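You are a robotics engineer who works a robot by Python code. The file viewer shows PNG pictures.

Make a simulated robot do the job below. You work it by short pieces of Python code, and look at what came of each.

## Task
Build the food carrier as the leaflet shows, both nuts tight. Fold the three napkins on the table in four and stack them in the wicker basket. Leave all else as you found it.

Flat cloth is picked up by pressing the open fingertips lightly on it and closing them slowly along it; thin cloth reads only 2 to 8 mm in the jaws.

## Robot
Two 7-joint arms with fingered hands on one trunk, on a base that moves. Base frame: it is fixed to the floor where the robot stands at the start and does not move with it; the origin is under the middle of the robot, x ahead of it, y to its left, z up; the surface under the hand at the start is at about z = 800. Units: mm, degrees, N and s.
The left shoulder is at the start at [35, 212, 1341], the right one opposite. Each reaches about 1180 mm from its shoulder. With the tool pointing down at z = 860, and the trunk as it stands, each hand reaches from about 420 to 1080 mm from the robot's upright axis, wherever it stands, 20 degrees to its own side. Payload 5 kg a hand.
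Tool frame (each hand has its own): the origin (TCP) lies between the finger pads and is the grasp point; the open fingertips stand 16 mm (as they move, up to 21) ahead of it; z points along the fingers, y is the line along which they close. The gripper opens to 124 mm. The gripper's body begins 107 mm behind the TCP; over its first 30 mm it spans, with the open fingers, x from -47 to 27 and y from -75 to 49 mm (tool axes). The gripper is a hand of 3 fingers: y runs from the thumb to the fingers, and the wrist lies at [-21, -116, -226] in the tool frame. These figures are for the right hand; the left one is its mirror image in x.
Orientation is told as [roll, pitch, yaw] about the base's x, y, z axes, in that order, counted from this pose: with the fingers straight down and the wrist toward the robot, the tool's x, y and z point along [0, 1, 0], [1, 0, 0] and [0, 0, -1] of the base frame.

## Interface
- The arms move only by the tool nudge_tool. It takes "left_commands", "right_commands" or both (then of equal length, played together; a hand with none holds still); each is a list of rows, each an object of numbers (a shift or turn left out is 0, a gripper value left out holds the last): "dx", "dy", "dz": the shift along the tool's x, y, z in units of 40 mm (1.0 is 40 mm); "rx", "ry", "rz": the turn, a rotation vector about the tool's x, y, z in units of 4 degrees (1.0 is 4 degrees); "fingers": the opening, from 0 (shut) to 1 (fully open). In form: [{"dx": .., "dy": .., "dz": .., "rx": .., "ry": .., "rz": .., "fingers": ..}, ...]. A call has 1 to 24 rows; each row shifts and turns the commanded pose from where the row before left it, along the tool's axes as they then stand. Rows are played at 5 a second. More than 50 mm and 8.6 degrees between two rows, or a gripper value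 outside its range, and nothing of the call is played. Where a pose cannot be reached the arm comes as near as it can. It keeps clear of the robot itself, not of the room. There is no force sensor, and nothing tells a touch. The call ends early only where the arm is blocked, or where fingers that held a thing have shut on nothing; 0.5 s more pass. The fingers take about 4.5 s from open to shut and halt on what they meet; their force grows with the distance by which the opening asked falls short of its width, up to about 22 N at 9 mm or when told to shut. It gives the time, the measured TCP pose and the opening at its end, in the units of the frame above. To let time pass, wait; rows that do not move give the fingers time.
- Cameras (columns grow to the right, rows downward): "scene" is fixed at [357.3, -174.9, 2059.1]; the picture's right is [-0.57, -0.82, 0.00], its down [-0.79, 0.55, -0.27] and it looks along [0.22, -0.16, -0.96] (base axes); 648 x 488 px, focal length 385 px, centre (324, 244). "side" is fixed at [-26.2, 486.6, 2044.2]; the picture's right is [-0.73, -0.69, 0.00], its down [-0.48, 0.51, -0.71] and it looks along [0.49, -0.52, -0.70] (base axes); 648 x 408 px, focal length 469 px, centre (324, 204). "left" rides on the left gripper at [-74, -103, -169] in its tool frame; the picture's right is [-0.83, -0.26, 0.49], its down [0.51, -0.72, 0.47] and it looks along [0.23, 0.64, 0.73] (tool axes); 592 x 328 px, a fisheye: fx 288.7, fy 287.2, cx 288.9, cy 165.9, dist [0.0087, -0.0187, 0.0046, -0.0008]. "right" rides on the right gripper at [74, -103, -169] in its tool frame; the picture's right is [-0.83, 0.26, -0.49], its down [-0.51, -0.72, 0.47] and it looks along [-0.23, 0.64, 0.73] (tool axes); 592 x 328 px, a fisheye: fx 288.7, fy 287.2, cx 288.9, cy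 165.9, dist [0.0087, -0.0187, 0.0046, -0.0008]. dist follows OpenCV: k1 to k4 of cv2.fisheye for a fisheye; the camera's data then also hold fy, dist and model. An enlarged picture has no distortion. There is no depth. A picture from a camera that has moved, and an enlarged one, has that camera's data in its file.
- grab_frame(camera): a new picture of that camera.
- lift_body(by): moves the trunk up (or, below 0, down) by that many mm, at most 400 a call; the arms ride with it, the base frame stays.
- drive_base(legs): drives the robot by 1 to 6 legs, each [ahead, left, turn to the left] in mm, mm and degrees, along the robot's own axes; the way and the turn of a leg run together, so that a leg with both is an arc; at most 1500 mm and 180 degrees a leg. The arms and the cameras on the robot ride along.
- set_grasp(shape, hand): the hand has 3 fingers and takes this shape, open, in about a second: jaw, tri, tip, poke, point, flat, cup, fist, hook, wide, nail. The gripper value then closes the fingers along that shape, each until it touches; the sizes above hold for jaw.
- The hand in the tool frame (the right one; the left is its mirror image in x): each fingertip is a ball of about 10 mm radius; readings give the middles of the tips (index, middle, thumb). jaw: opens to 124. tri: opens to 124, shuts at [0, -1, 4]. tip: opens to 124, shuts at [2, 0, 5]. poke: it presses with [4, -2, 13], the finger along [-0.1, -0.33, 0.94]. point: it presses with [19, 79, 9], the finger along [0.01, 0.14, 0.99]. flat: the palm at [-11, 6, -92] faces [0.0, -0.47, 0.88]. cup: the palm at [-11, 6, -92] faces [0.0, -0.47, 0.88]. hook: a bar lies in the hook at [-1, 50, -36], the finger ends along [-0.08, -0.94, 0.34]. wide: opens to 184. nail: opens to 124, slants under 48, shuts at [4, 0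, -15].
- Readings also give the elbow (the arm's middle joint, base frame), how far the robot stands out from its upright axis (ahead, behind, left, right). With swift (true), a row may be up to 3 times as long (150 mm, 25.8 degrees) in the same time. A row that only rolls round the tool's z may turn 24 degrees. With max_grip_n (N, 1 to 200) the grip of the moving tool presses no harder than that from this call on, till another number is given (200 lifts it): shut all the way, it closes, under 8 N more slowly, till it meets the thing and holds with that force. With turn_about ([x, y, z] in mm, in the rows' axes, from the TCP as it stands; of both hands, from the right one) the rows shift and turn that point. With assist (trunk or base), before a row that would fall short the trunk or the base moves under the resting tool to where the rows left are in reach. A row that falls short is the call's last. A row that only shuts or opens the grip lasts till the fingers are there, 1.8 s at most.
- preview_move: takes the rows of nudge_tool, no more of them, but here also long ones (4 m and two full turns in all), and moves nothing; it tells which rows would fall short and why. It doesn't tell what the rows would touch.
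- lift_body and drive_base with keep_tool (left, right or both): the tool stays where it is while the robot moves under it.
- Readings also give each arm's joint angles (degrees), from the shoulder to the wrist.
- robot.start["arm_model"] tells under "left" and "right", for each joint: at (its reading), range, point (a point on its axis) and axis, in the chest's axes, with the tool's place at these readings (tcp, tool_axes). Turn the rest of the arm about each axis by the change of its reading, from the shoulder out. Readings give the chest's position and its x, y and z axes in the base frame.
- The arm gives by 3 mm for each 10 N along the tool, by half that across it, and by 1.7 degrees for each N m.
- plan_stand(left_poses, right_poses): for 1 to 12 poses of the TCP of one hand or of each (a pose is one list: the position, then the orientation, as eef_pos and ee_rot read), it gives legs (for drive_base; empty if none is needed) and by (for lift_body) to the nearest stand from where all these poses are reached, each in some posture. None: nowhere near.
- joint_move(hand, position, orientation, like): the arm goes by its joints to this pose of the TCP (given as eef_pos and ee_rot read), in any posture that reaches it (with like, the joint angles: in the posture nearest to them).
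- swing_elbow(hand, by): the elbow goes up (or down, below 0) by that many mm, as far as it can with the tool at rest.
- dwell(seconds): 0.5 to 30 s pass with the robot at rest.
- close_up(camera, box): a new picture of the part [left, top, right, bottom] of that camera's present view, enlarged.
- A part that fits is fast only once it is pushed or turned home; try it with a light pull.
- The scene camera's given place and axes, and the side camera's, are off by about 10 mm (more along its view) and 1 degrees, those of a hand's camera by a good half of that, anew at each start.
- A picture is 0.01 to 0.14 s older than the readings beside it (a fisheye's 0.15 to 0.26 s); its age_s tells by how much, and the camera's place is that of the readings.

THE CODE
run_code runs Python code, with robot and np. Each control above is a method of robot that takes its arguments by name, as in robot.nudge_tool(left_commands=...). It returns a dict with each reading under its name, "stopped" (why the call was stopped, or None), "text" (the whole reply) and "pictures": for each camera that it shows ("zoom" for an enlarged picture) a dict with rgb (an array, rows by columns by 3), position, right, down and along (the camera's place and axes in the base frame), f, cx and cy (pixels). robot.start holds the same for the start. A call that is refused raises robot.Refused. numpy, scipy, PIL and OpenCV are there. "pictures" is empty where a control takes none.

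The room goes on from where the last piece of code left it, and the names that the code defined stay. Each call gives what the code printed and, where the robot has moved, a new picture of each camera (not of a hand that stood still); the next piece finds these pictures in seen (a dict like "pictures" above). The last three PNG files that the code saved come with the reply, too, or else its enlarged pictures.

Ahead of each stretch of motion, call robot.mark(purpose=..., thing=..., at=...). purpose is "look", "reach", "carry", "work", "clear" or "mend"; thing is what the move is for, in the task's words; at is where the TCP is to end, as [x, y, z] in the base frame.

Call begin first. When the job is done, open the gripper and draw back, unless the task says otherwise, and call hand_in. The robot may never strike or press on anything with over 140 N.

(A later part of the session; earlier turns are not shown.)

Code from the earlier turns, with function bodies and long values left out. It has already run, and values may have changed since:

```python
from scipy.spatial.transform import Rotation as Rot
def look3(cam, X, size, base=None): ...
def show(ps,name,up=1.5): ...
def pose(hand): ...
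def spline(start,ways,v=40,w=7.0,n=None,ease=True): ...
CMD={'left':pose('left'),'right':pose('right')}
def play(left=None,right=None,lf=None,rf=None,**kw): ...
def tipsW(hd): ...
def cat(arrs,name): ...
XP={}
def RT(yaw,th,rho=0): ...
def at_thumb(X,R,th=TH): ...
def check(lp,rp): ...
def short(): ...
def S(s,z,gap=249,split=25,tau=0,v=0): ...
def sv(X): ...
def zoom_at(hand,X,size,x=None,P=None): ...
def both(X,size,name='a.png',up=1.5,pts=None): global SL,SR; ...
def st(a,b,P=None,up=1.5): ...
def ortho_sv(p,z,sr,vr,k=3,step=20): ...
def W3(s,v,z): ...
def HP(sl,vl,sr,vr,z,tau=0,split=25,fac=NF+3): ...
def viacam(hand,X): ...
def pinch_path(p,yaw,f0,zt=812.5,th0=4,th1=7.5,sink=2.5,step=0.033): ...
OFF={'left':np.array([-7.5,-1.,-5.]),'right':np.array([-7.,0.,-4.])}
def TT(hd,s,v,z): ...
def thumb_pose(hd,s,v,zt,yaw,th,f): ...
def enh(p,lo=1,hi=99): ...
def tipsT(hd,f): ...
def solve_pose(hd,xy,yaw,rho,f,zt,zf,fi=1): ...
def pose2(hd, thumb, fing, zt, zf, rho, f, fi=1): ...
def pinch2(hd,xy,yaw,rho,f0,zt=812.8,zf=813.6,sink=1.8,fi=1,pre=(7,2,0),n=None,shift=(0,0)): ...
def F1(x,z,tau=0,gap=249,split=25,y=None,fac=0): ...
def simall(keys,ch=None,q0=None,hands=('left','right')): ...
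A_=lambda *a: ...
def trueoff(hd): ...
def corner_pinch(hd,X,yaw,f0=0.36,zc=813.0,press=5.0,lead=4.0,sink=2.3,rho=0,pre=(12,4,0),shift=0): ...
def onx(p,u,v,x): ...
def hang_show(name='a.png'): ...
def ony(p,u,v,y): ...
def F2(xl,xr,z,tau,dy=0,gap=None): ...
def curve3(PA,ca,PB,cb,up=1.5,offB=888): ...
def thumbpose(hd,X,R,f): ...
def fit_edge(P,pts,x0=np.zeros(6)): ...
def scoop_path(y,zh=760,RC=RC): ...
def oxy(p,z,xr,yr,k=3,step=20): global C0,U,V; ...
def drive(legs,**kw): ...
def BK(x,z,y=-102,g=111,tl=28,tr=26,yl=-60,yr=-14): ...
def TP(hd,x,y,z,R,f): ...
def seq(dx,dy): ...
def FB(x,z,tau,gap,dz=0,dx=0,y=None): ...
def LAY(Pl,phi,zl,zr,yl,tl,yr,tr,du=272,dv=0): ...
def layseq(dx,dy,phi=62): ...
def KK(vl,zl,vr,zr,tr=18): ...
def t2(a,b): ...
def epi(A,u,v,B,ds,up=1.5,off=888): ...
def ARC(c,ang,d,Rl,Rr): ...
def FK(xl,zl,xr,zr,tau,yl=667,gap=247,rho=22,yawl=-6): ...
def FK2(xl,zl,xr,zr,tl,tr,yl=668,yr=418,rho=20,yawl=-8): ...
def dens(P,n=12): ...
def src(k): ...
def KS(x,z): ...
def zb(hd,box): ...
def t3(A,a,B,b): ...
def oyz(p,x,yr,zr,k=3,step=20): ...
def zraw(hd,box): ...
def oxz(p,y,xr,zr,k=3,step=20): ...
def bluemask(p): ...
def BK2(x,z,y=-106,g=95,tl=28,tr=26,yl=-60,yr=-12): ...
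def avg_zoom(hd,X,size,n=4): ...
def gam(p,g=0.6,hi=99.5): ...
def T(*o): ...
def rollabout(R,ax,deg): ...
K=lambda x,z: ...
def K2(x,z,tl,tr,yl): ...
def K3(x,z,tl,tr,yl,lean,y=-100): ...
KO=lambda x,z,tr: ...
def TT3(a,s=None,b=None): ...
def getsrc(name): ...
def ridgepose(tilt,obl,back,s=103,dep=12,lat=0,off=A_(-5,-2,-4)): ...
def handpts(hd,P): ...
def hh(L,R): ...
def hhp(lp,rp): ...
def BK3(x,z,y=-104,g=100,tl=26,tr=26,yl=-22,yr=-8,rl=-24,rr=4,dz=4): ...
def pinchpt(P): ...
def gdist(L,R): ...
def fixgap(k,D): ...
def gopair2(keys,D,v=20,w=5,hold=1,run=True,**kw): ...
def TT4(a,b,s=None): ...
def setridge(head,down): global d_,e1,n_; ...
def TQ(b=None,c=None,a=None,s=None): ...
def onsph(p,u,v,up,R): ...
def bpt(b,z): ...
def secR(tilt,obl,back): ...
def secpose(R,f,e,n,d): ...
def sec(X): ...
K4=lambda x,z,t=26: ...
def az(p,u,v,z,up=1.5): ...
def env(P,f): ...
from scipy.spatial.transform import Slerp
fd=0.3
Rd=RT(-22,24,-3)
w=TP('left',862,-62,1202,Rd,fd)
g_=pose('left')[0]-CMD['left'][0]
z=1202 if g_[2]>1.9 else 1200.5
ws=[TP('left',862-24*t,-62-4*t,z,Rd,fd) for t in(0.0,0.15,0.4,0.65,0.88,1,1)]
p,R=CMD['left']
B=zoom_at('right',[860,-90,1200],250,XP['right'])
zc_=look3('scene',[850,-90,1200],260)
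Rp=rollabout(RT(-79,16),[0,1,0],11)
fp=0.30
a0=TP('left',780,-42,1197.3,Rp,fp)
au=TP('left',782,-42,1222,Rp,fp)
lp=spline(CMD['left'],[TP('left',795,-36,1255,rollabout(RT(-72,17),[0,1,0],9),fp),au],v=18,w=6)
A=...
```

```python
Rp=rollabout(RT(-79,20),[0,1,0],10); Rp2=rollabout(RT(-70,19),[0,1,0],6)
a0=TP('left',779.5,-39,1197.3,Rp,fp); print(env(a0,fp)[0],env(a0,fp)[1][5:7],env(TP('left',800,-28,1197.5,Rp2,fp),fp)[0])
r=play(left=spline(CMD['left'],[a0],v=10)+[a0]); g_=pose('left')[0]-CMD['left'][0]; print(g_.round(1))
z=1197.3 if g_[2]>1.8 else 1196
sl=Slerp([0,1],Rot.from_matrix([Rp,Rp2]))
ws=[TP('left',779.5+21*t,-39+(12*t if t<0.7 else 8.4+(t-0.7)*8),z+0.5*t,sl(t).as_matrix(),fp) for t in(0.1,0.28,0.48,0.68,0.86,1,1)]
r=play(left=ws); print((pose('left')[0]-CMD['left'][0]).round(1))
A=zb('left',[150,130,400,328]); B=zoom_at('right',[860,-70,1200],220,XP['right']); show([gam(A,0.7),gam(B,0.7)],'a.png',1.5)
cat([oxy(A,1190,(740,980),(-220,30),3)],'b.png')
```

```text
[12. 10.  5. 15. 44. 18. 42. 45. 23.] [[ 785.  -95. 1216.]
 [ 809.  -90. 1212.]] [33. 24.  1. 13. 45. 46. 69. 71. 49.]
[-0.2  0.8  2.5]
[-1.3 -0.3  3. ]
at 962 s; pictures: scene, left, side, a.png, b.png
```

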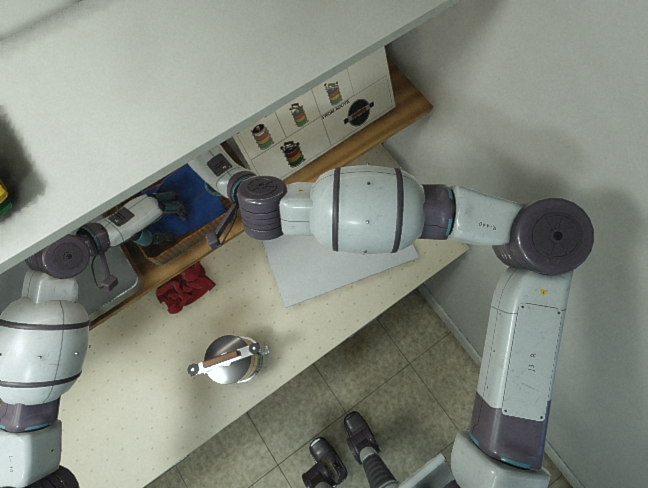

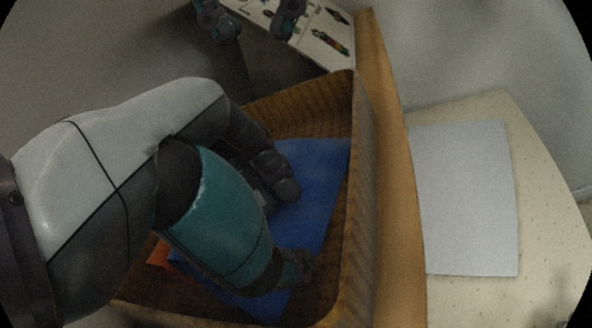

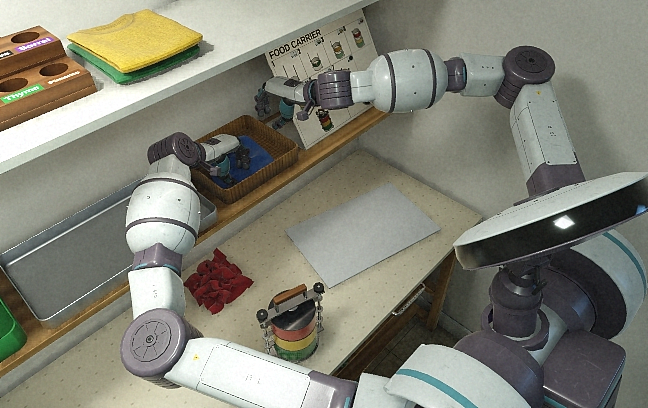

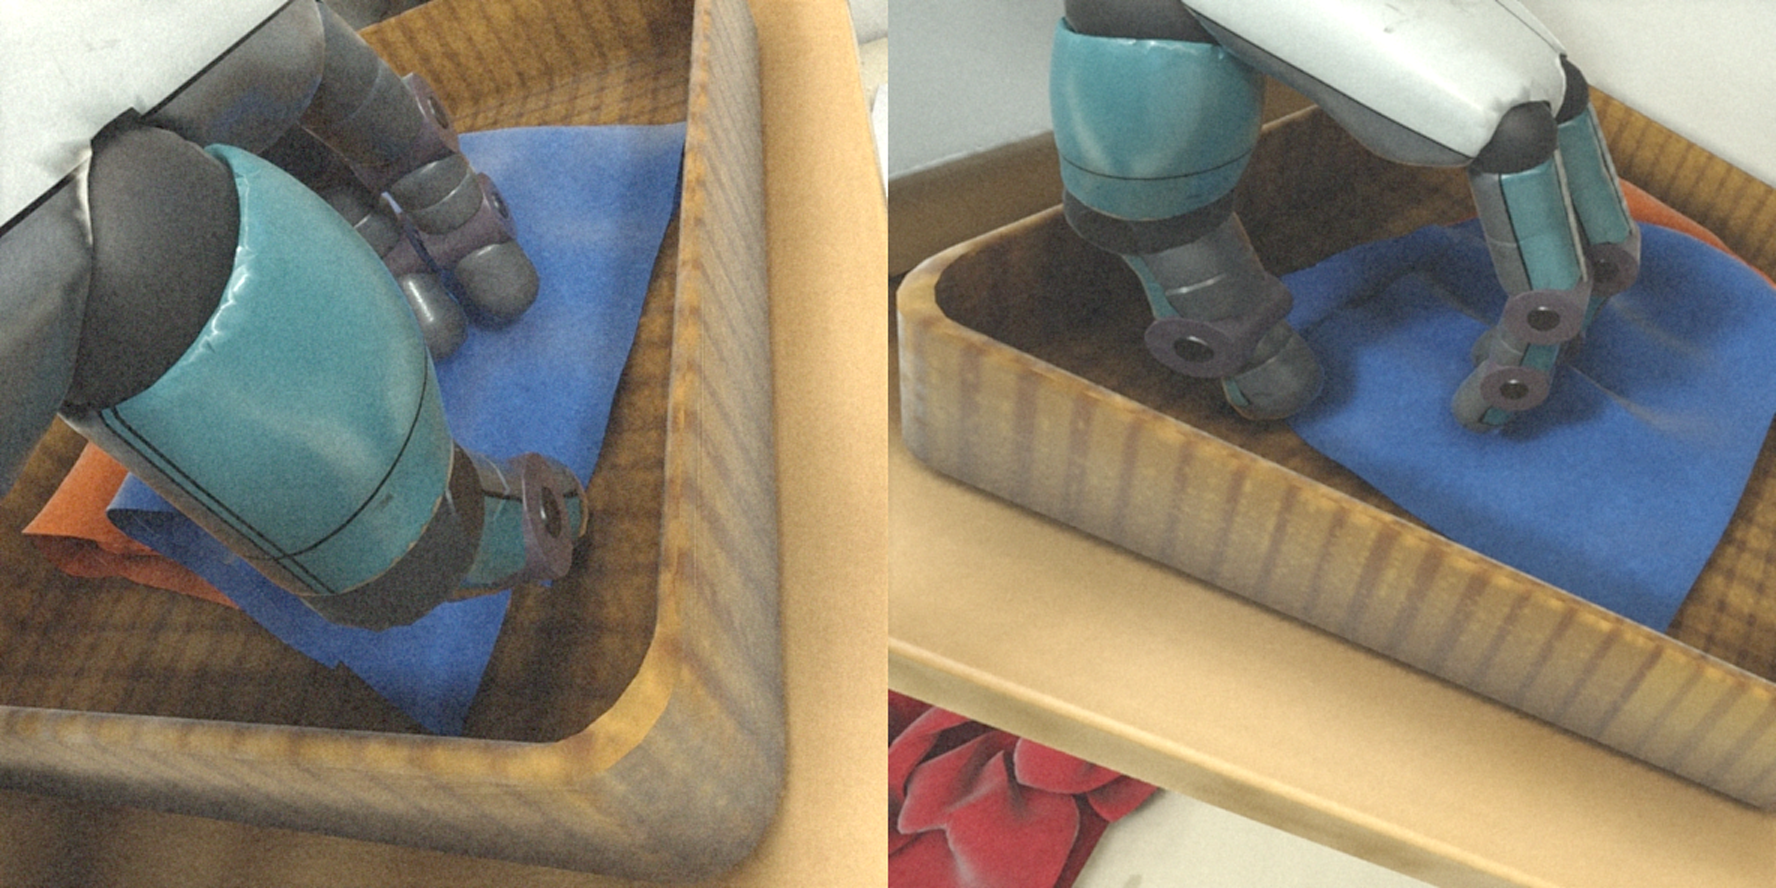

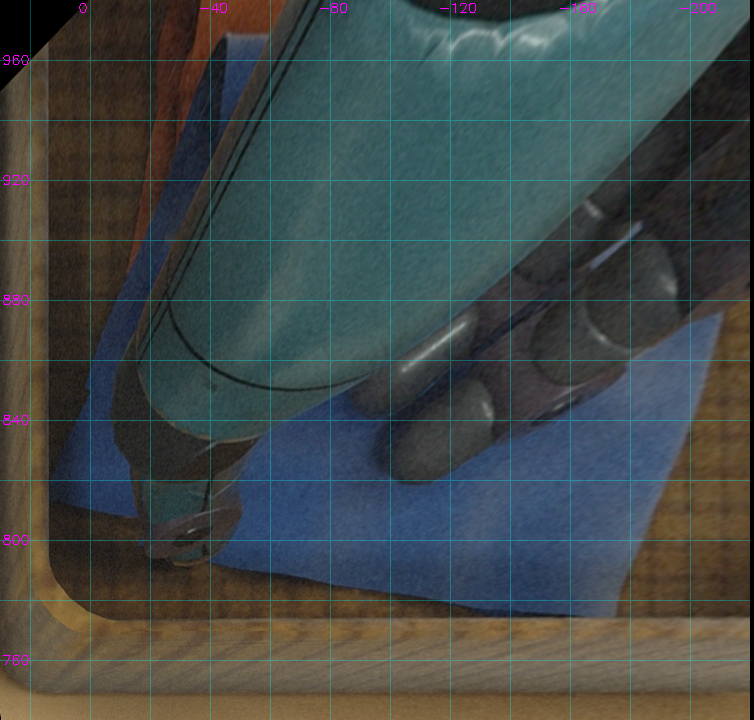

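```python
OFF['left']=A_(-9.7,1,-2.0)
s0=TP('left',801,-32,1207.5,Rp2,fp)
ways=[TP('left',835,-46,1207.5,RT(-52,24,-8),fp),TP('left',880,-54,1208,RT(-36,30,-8),fp),TP('left',905,-55,1211,RT(-32,34,-10),fp),TP('left',922,-55,1219,RT(-30,37,-12),fp)]
ex=[TP('left',918,-48,1250,RT(-32,35,-12),fp),(A_(868,-20,1310),RT(-35,20,-6))]
lp=[s0]+spline(s0,ways,v=9,w=4); l2=spline(ways[-1],ex,v=22,w=6)
print(len(lp),min(min(env(p,fp)[0]) for p in lp),hhp(lp+l2,[CMD['right']]))
if check(lp+l2,None):
    r=play(left=lp+l2+[l2[-1]]); short(); print(r['stopped'])
    A=zoom_at('left',[850,-90,1195],240,XP['left']); B=zoom_at('right',[860,-90,1200],250,XP['right']); show([gam(A,0.7),gam(B,0.7)],'a.png',1.5)
    zc_=look3('scene',[850,-90,1200],260)
    cat([oxy(A,1192,(750,1000),(-220,30),3),oxy(zc_,1192,(750,1000),(-220,30),3)],'b.png')
```

```text
17 9.0 (71, 'fing', 'fing')
L err   0 clr   15 wallB   @18/24 mg  50 j2 q [112, 33, -84, 81, 84, -44, 19] E [432, 428, 1397]
l [867.6, -20.0, 1310.9] [-5.9, -20.1, -35.0] w 38.8 E [ 431.  429. 1400.] tips [[-7.6, 27.7, 4.6], [16.0, 28.5, 4.7], [-0.2, -30.4, 3.1]] | cmd [ 868.  -20. 1310.]
r [819.3, -189.4, 1330.2] [3.8, -27.2, 1.9] w 30.3 E [ 316. -559. 1481.] tips [[7.7, 24.0, 5.2], [-15.7, 25.2, 5.3], [-0.7, -26.5, 3.5]] | cmd [ 820. -190. 1330.]
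t 968.0
None
at 968 s; pictures: scene, left, side, a.png, b.png
```

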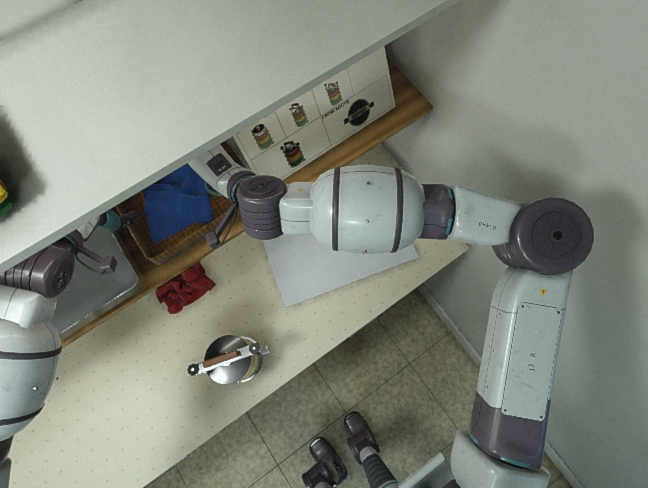

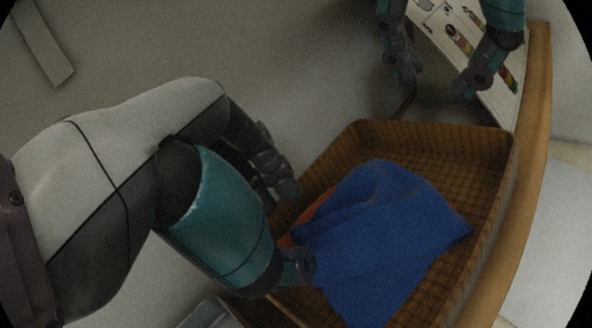

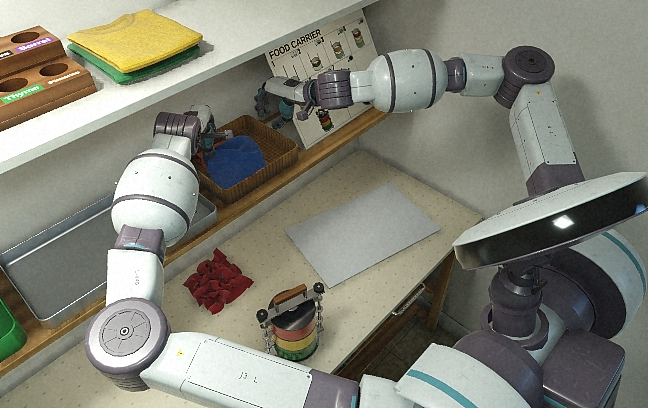

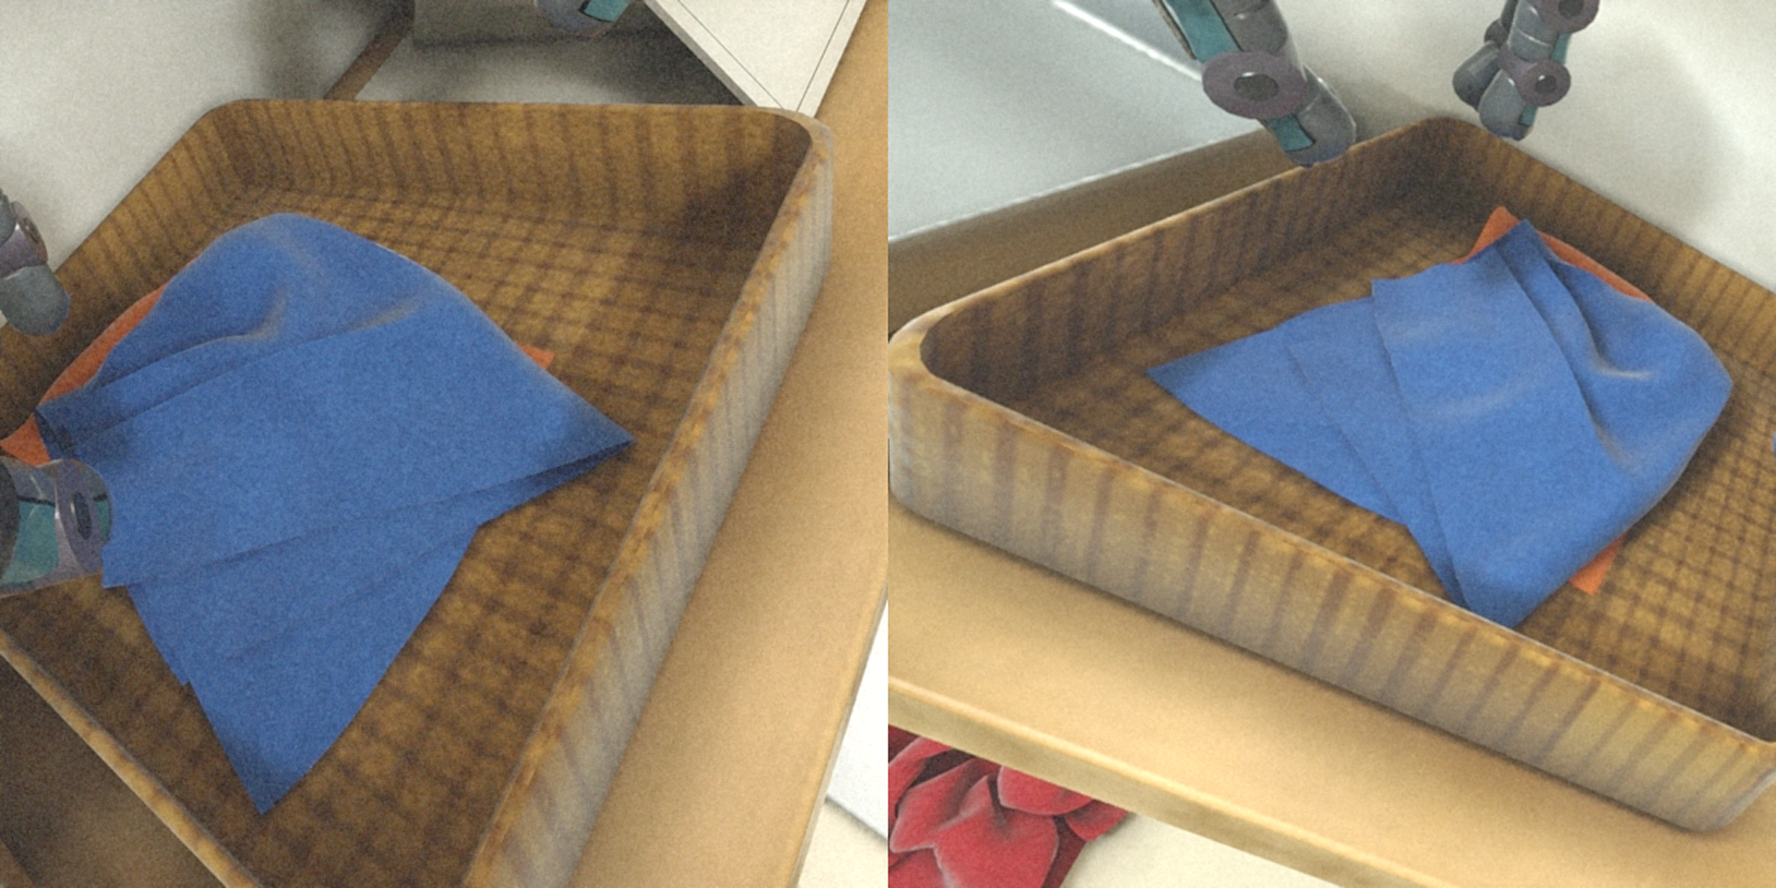

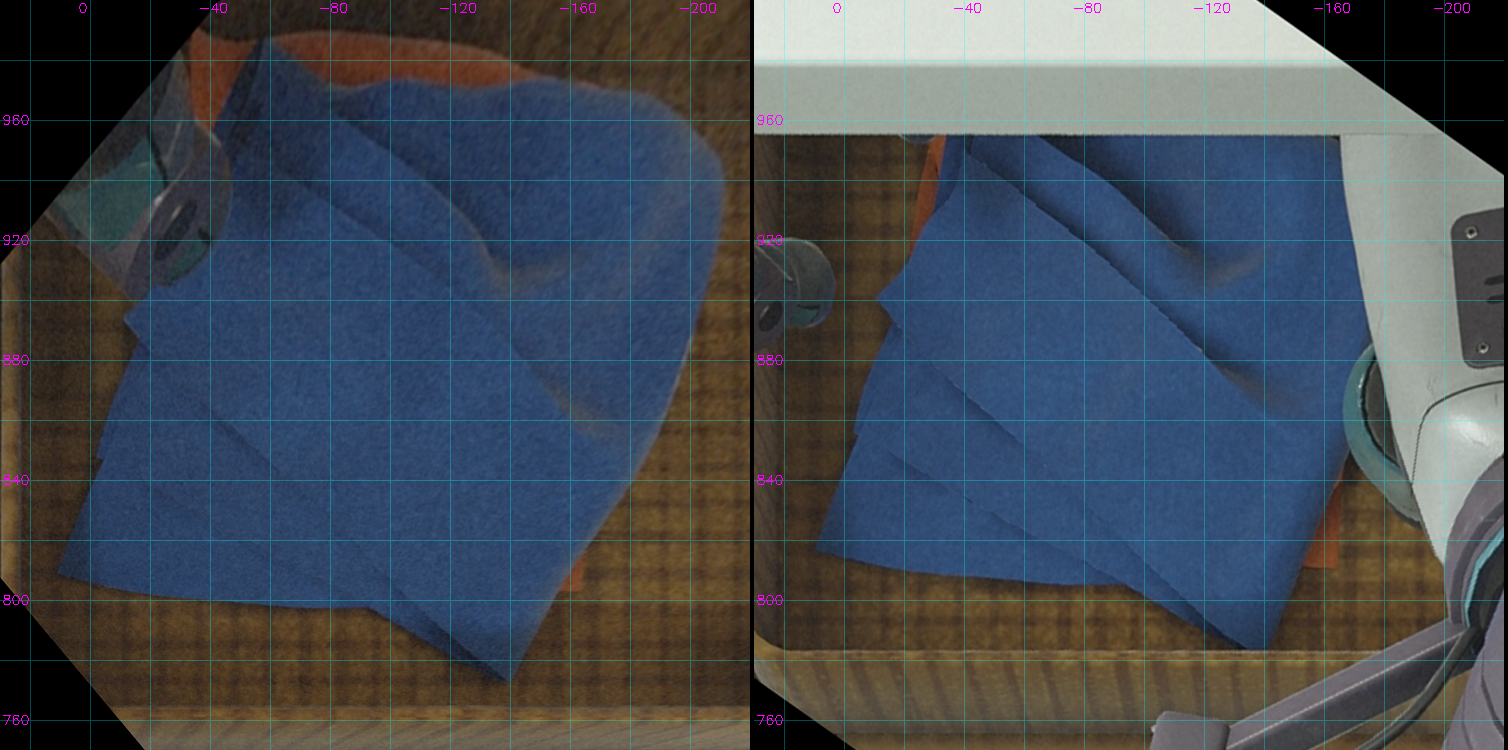

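```python
OFF['left']=A_(-10,-1.8,-2.3); Rb=RT(-26,34,-6); fp=0.30
robot.mark(purpose='mend',thing='blue napkin: stroke the top layer back',at=list(TP('left',830,-30,1207.5,Rb,fp)[0].round()))
b0=TP('left',895,-29,1208.5,Rb,fp)
lp=spline(CMD['left'],[TP('left',890,-26,1245,Rb,fp),TP('left',895,-29,1222,Rb,fp),b0],v=18,w=6)
l2=spline(b0,[TP('left',875,-28,1207.5,Rb,fp),TP('left',852,-28,1207,Rb,fp)],v=8)
print(min(min(env(p,fp)[0]) for p in lp+l2),env(b0,fp)[1])
if check(lp+l2,None):
    r=play(left=lp+[b0]+l2+[l2[-1]]); short(); print(r['stopped'])
    A=zb('left',[200,150,500,328]); B=zoom_at('right',[860,-90,1200],250,XP['right']); show([gam(A,0.7),gam(B,0.7)],'a.png',1.5)
    zc_=look3('scene',[850,-90,1200],260)
    cat([oxy(B,1194,(750,1000),(-220,30),3),oxy(zc_,1194,(750,1000),(-220,30),3)],'b.png')
```

```text
9.0 [[ 895.  -29. 1208.]
 [ 881.  -20. 1221.]
 [ 860.   -7. 1234.]
 [ 849.    2. 1261.]
 [ 834.   14. 1292.]
 [ 935.  -57. 1241.]
 [ 947.  -37. 1239.]
 [ 947.  -34. 1262.]
 [ 935.  -55. 1264.]]
L err   0 clr   40 basket  @14/15 mg  53 j4 q [101, 36, -83, 91, 41, -34, 54] E [426, 445, 1316]
l [881.9, -35.6, 1229.7] [-5.7, -33.9, -26.4] w 38.8 E [ 426.  445. 1312.] tips [[-7.6, 27.7, 4.6], [16.0, 28.5, 4.7], [-0.2, -30.4, 3.1]] | cmd [ 882.1  -35.5 1229.4]
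r [819.5, -189.6, 1329.6] [3.8, -27.2, 1.9] w 30.3 E [ 317. -559. 1480.] tips [[7.7, 24.0, 5.2], [-15.7, 25.2, 5.3], [-0.7, -26.5, 3.5]] | cmd [ 820. -190. 1330.]
t 971.8
None
at 972 s; pictures: scene, left, side, a.png, b.png
```

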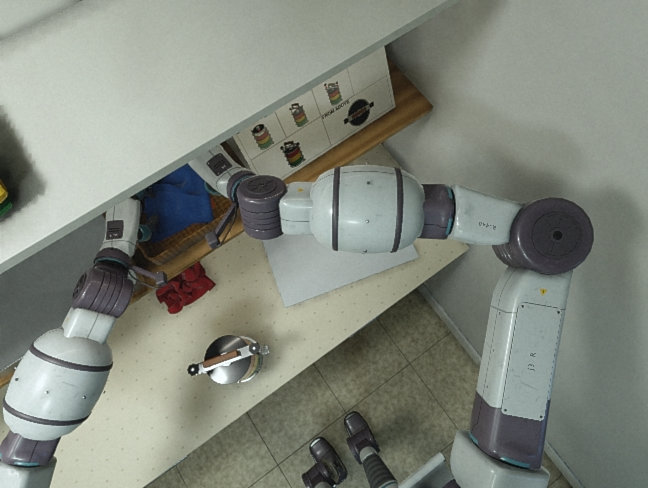

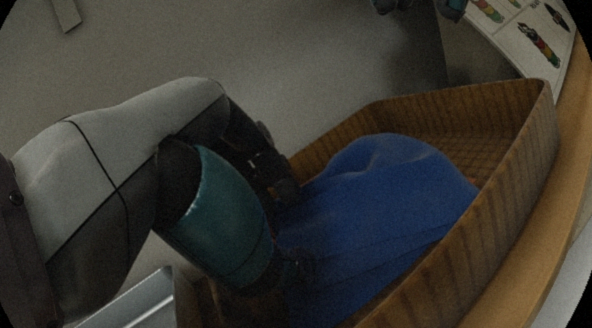

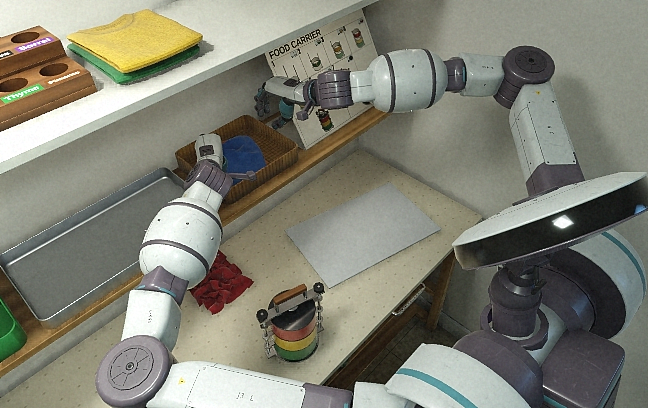

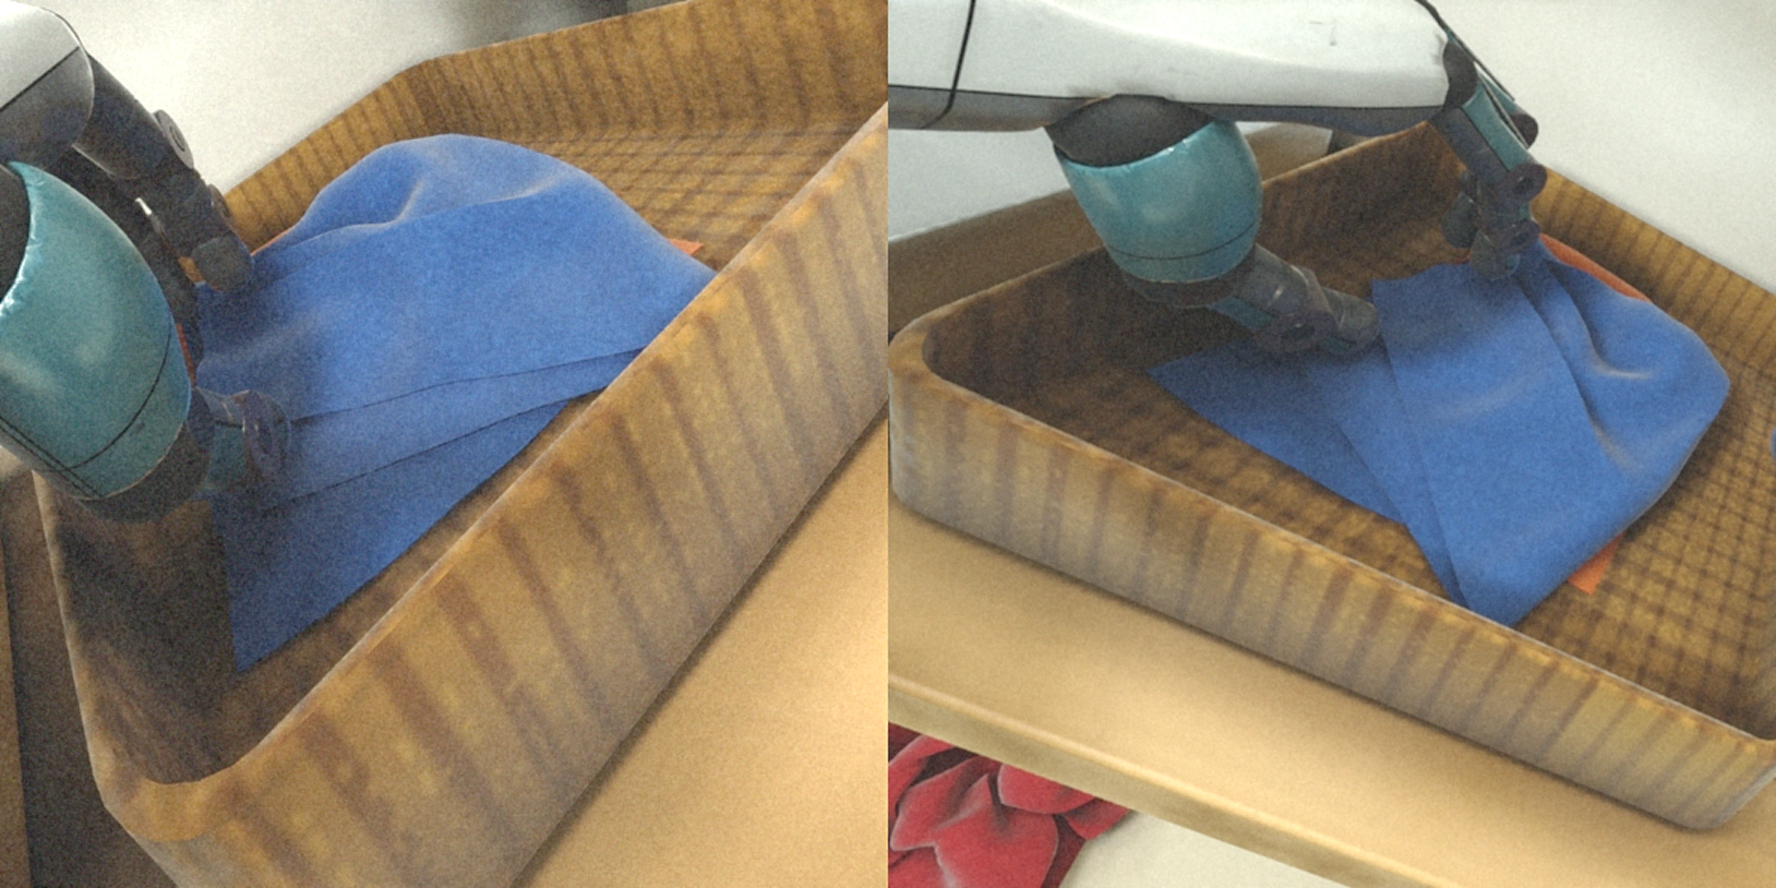

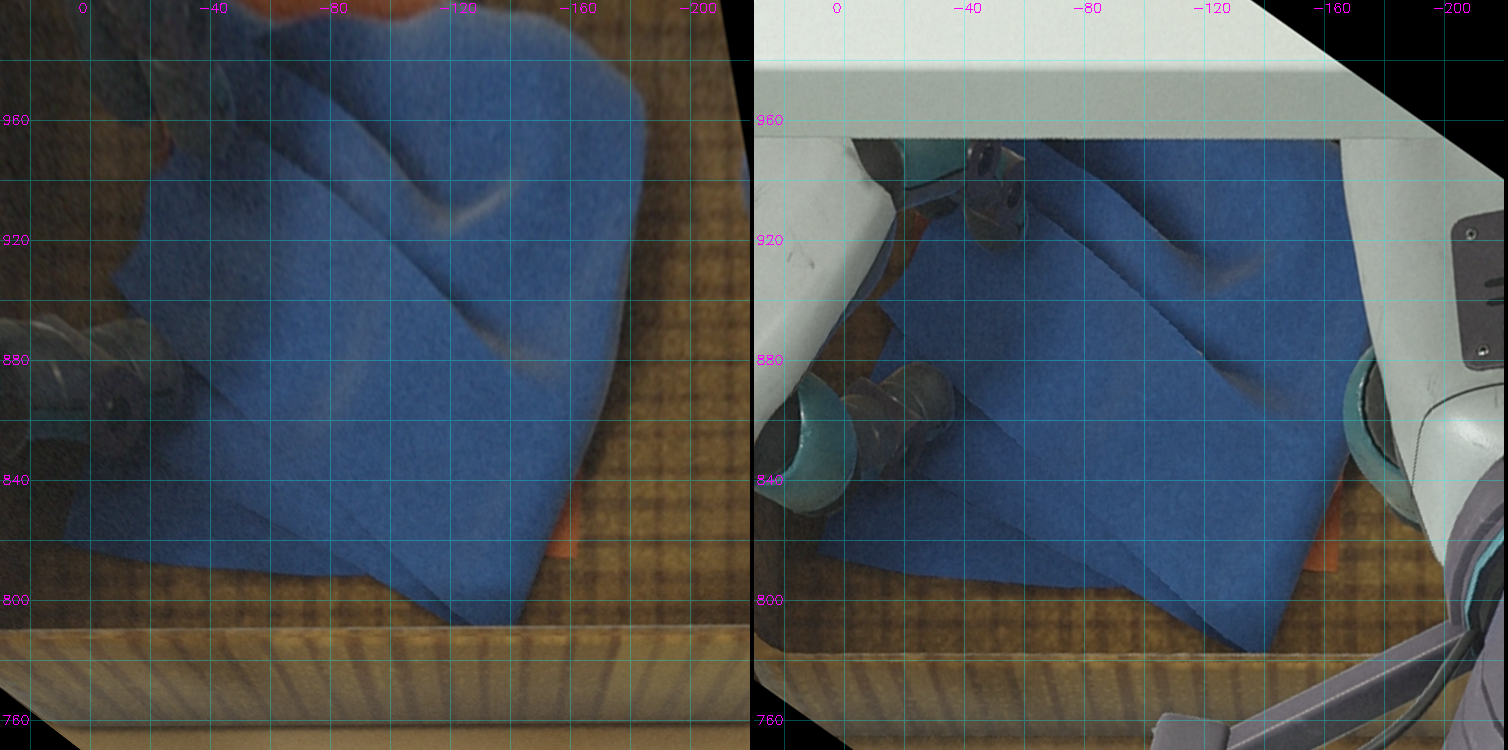

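```python
Rb=RT(-32,36,-14)
b0=TP('left',920,-80,1210,Rb,fp)
lp=spline(CMD['left'],[TP('left',858,-34,1232,RT(-28,35,-9),fp),TP('left',905,-70,1245,Rb,fp),TP('left',920,-80,1230,Rb,fp),b0],v=18,w=6)
l2=spline(b0,[TP('left',903,-82,1208,Rb,fp),TP('left',888,-85,1207,Rb,fp)],v=8)
print(hhp(lp+l2,[CMD['right']]))
if check(lp+l2,None) and hhp(lp+l2,[CMD['right']])[0]>12:
    r=play(left=lp+[b0]+l2+[l2[-1]]); short(); print(r['stopped'])
    A=zb('left',[200,150,500,328]); B=zoom_at('right',[860,-90,1200],250,XP['right']); show([gam(A,0.7),gam(B,0.7)],'a.png',1.5)
    zc_=look3('scene',[850,-90,1200],260)
    cat([oxy(B,1194,(750,1000),(-220,30),3),oxy(zc_,1194,(750,1000),(-220,30),3)],'b.png')
```

```text
(99, 'body', 'fing')
L err   0 clr   11 wallB   @7/15 mg  49 j2 q [105, 29, -91, 77, 72, -16, 31] E [453, 394, 1343]
l [916.5, -93.5, 1230.8] [-14.0, -36.0, -32.2] w 38.8 E [ 452.  395. 1342.] tips [[-7.6, 27.7, 4.6], [16.0, 28.5, 4.7], [-0.2, -30.4, 3.1]] | cmd [ 916.7  -93.7 1230. ]
r [819.8, -189.6, 1330.1] [3.8, -27.2, 1.9] w 30.3 E [ 316. -559. 1481.] tips [[7.7, 24.0, 5.2], [-15.7, 25.2, 5.3], [-0.7, -26.5, 3.5]] | cmd [ 820. -190. 1330.]
t 975.7
None
at 976 s; pictures: scene, left, side, a.png, b.png
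```

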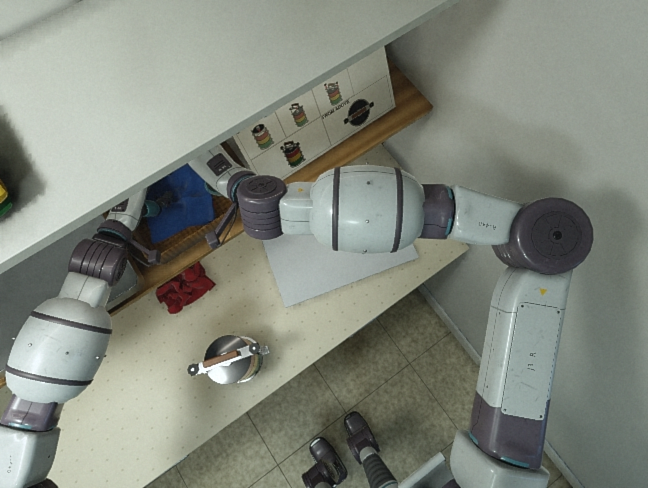

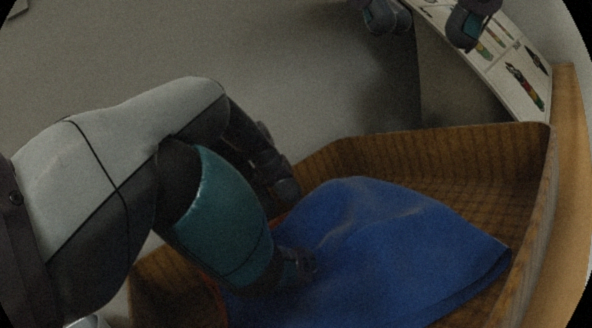

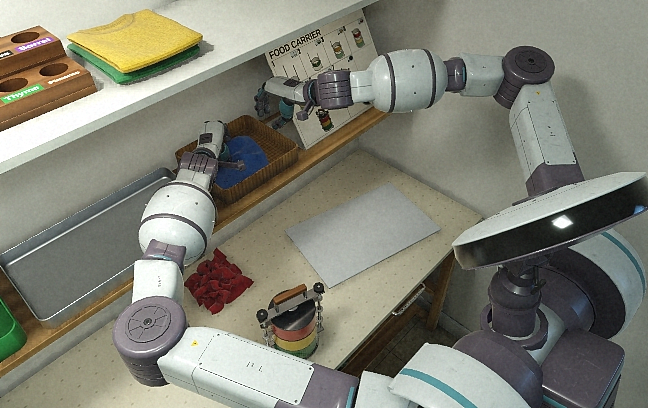

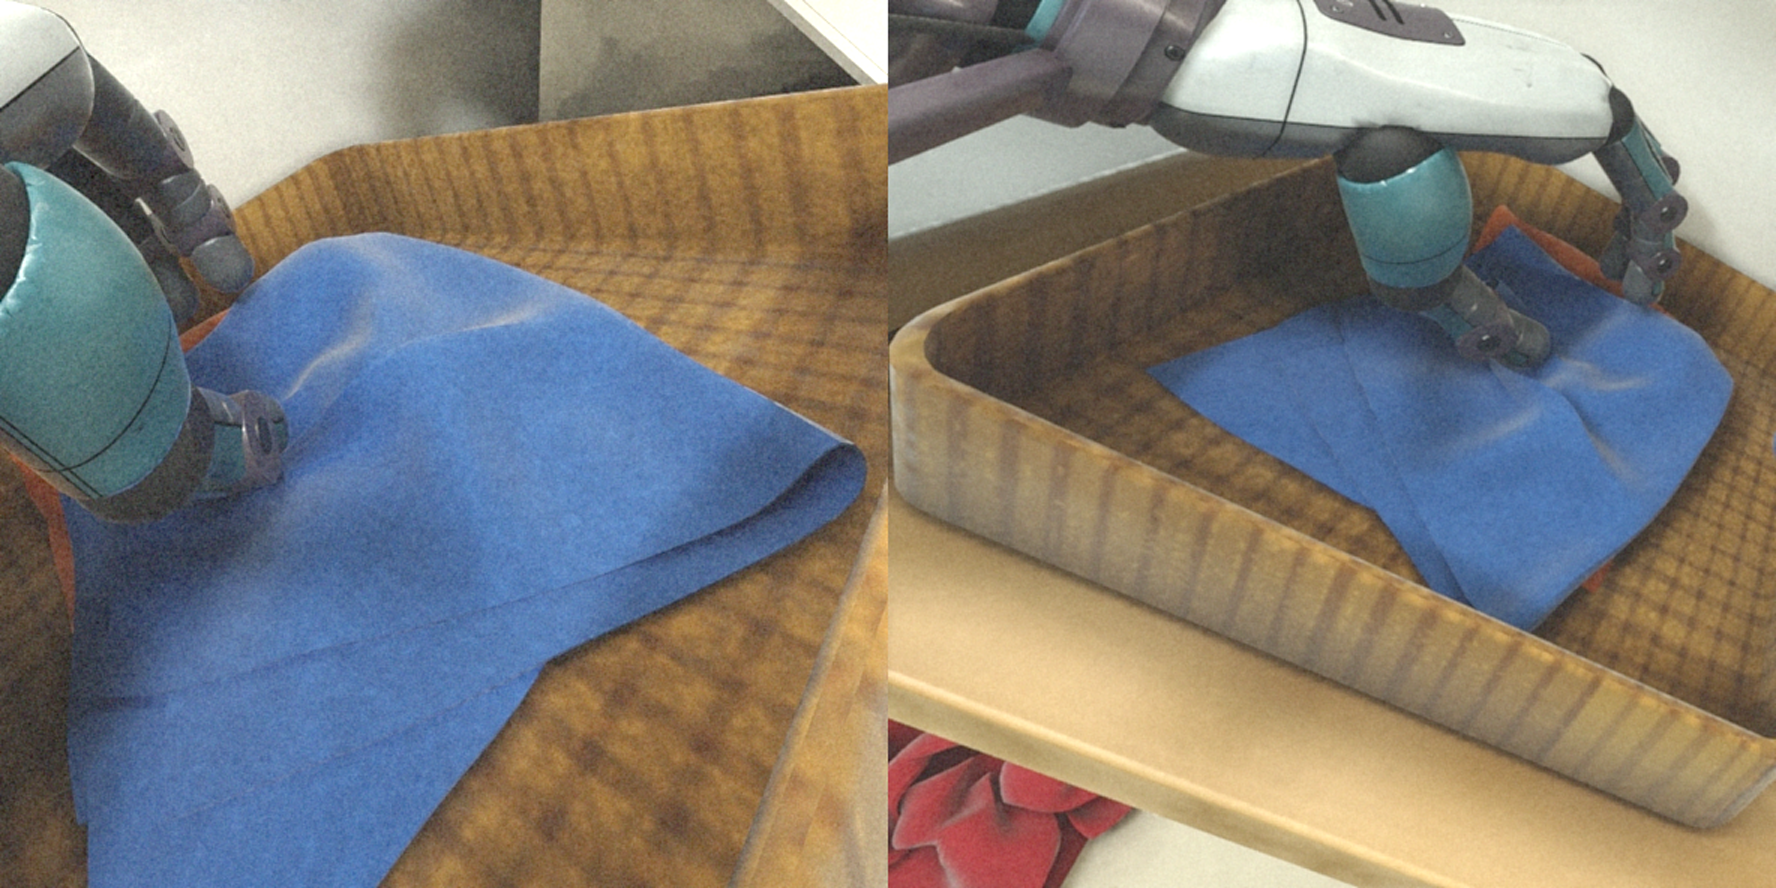

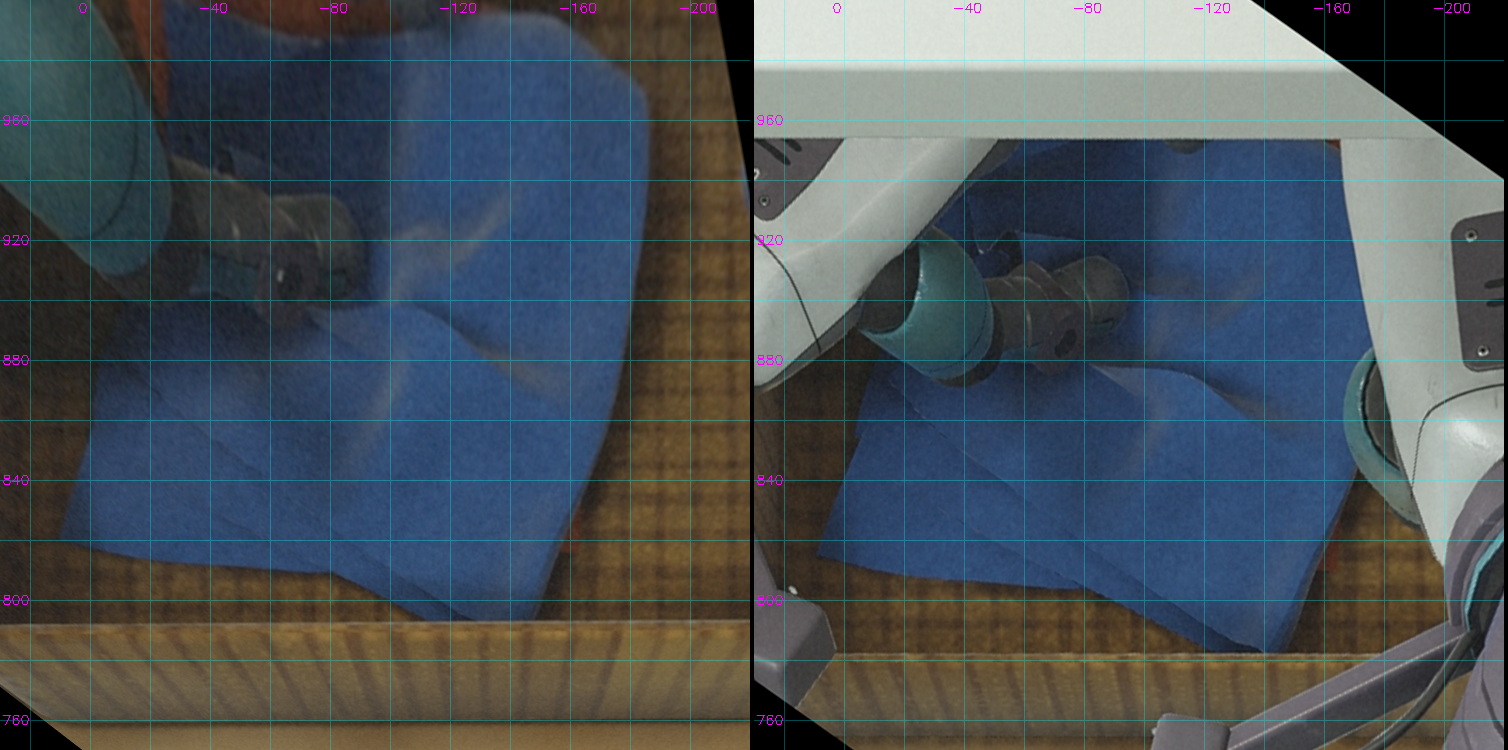

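```python
l2=spline(CMD['left'],[TP('left',877,-90,1207,Rb,fp),TP('left',865,-99,1206.7,Rb,fp)],v=8)
r=play(left=l2+[l2[-1]]); short(); print(r['stopped'])
A=zb('left',[200,150,500,328]); B=zoom_at('right',[860,-90,1200],250,XP['right']); show([gam(A,0.7),gam(B,0.7)],'a.png',1.5)
zc_=look3('scene',[850,-90,1200],260)
cat([oxy(B,1194,(750,1000),(-220,30),3),oxy(zc_,1194,(750,1000),(-220,30),3)],'b.png')
```

```text
l [893.5, -107.5, 1230.3] [-14.0, -35.9, -32.2] w 38.8 E [ 450.  400. 1326.] tips [[-7.6, 27.7, 4.6], [16.0, 28.5, 4.7], [-0.2, -30.4, 3.1]] | cmd [ 893.7 -107.7 1229.7]
r [819.7, -189.5, 1329.9] [3.8, -27.2, 1.9] w 30.3 E [ 316. -559. 1480.] tips [[7.7, 24.0, 5.2], [-15.7, 25.2, 5.3], [-0.7, -26.5, 3.5]] | cmd [ 820. -190. 1330.]
t 977.1
None
at 977 s; pictures: scene, left, side, a.png, b.png
```

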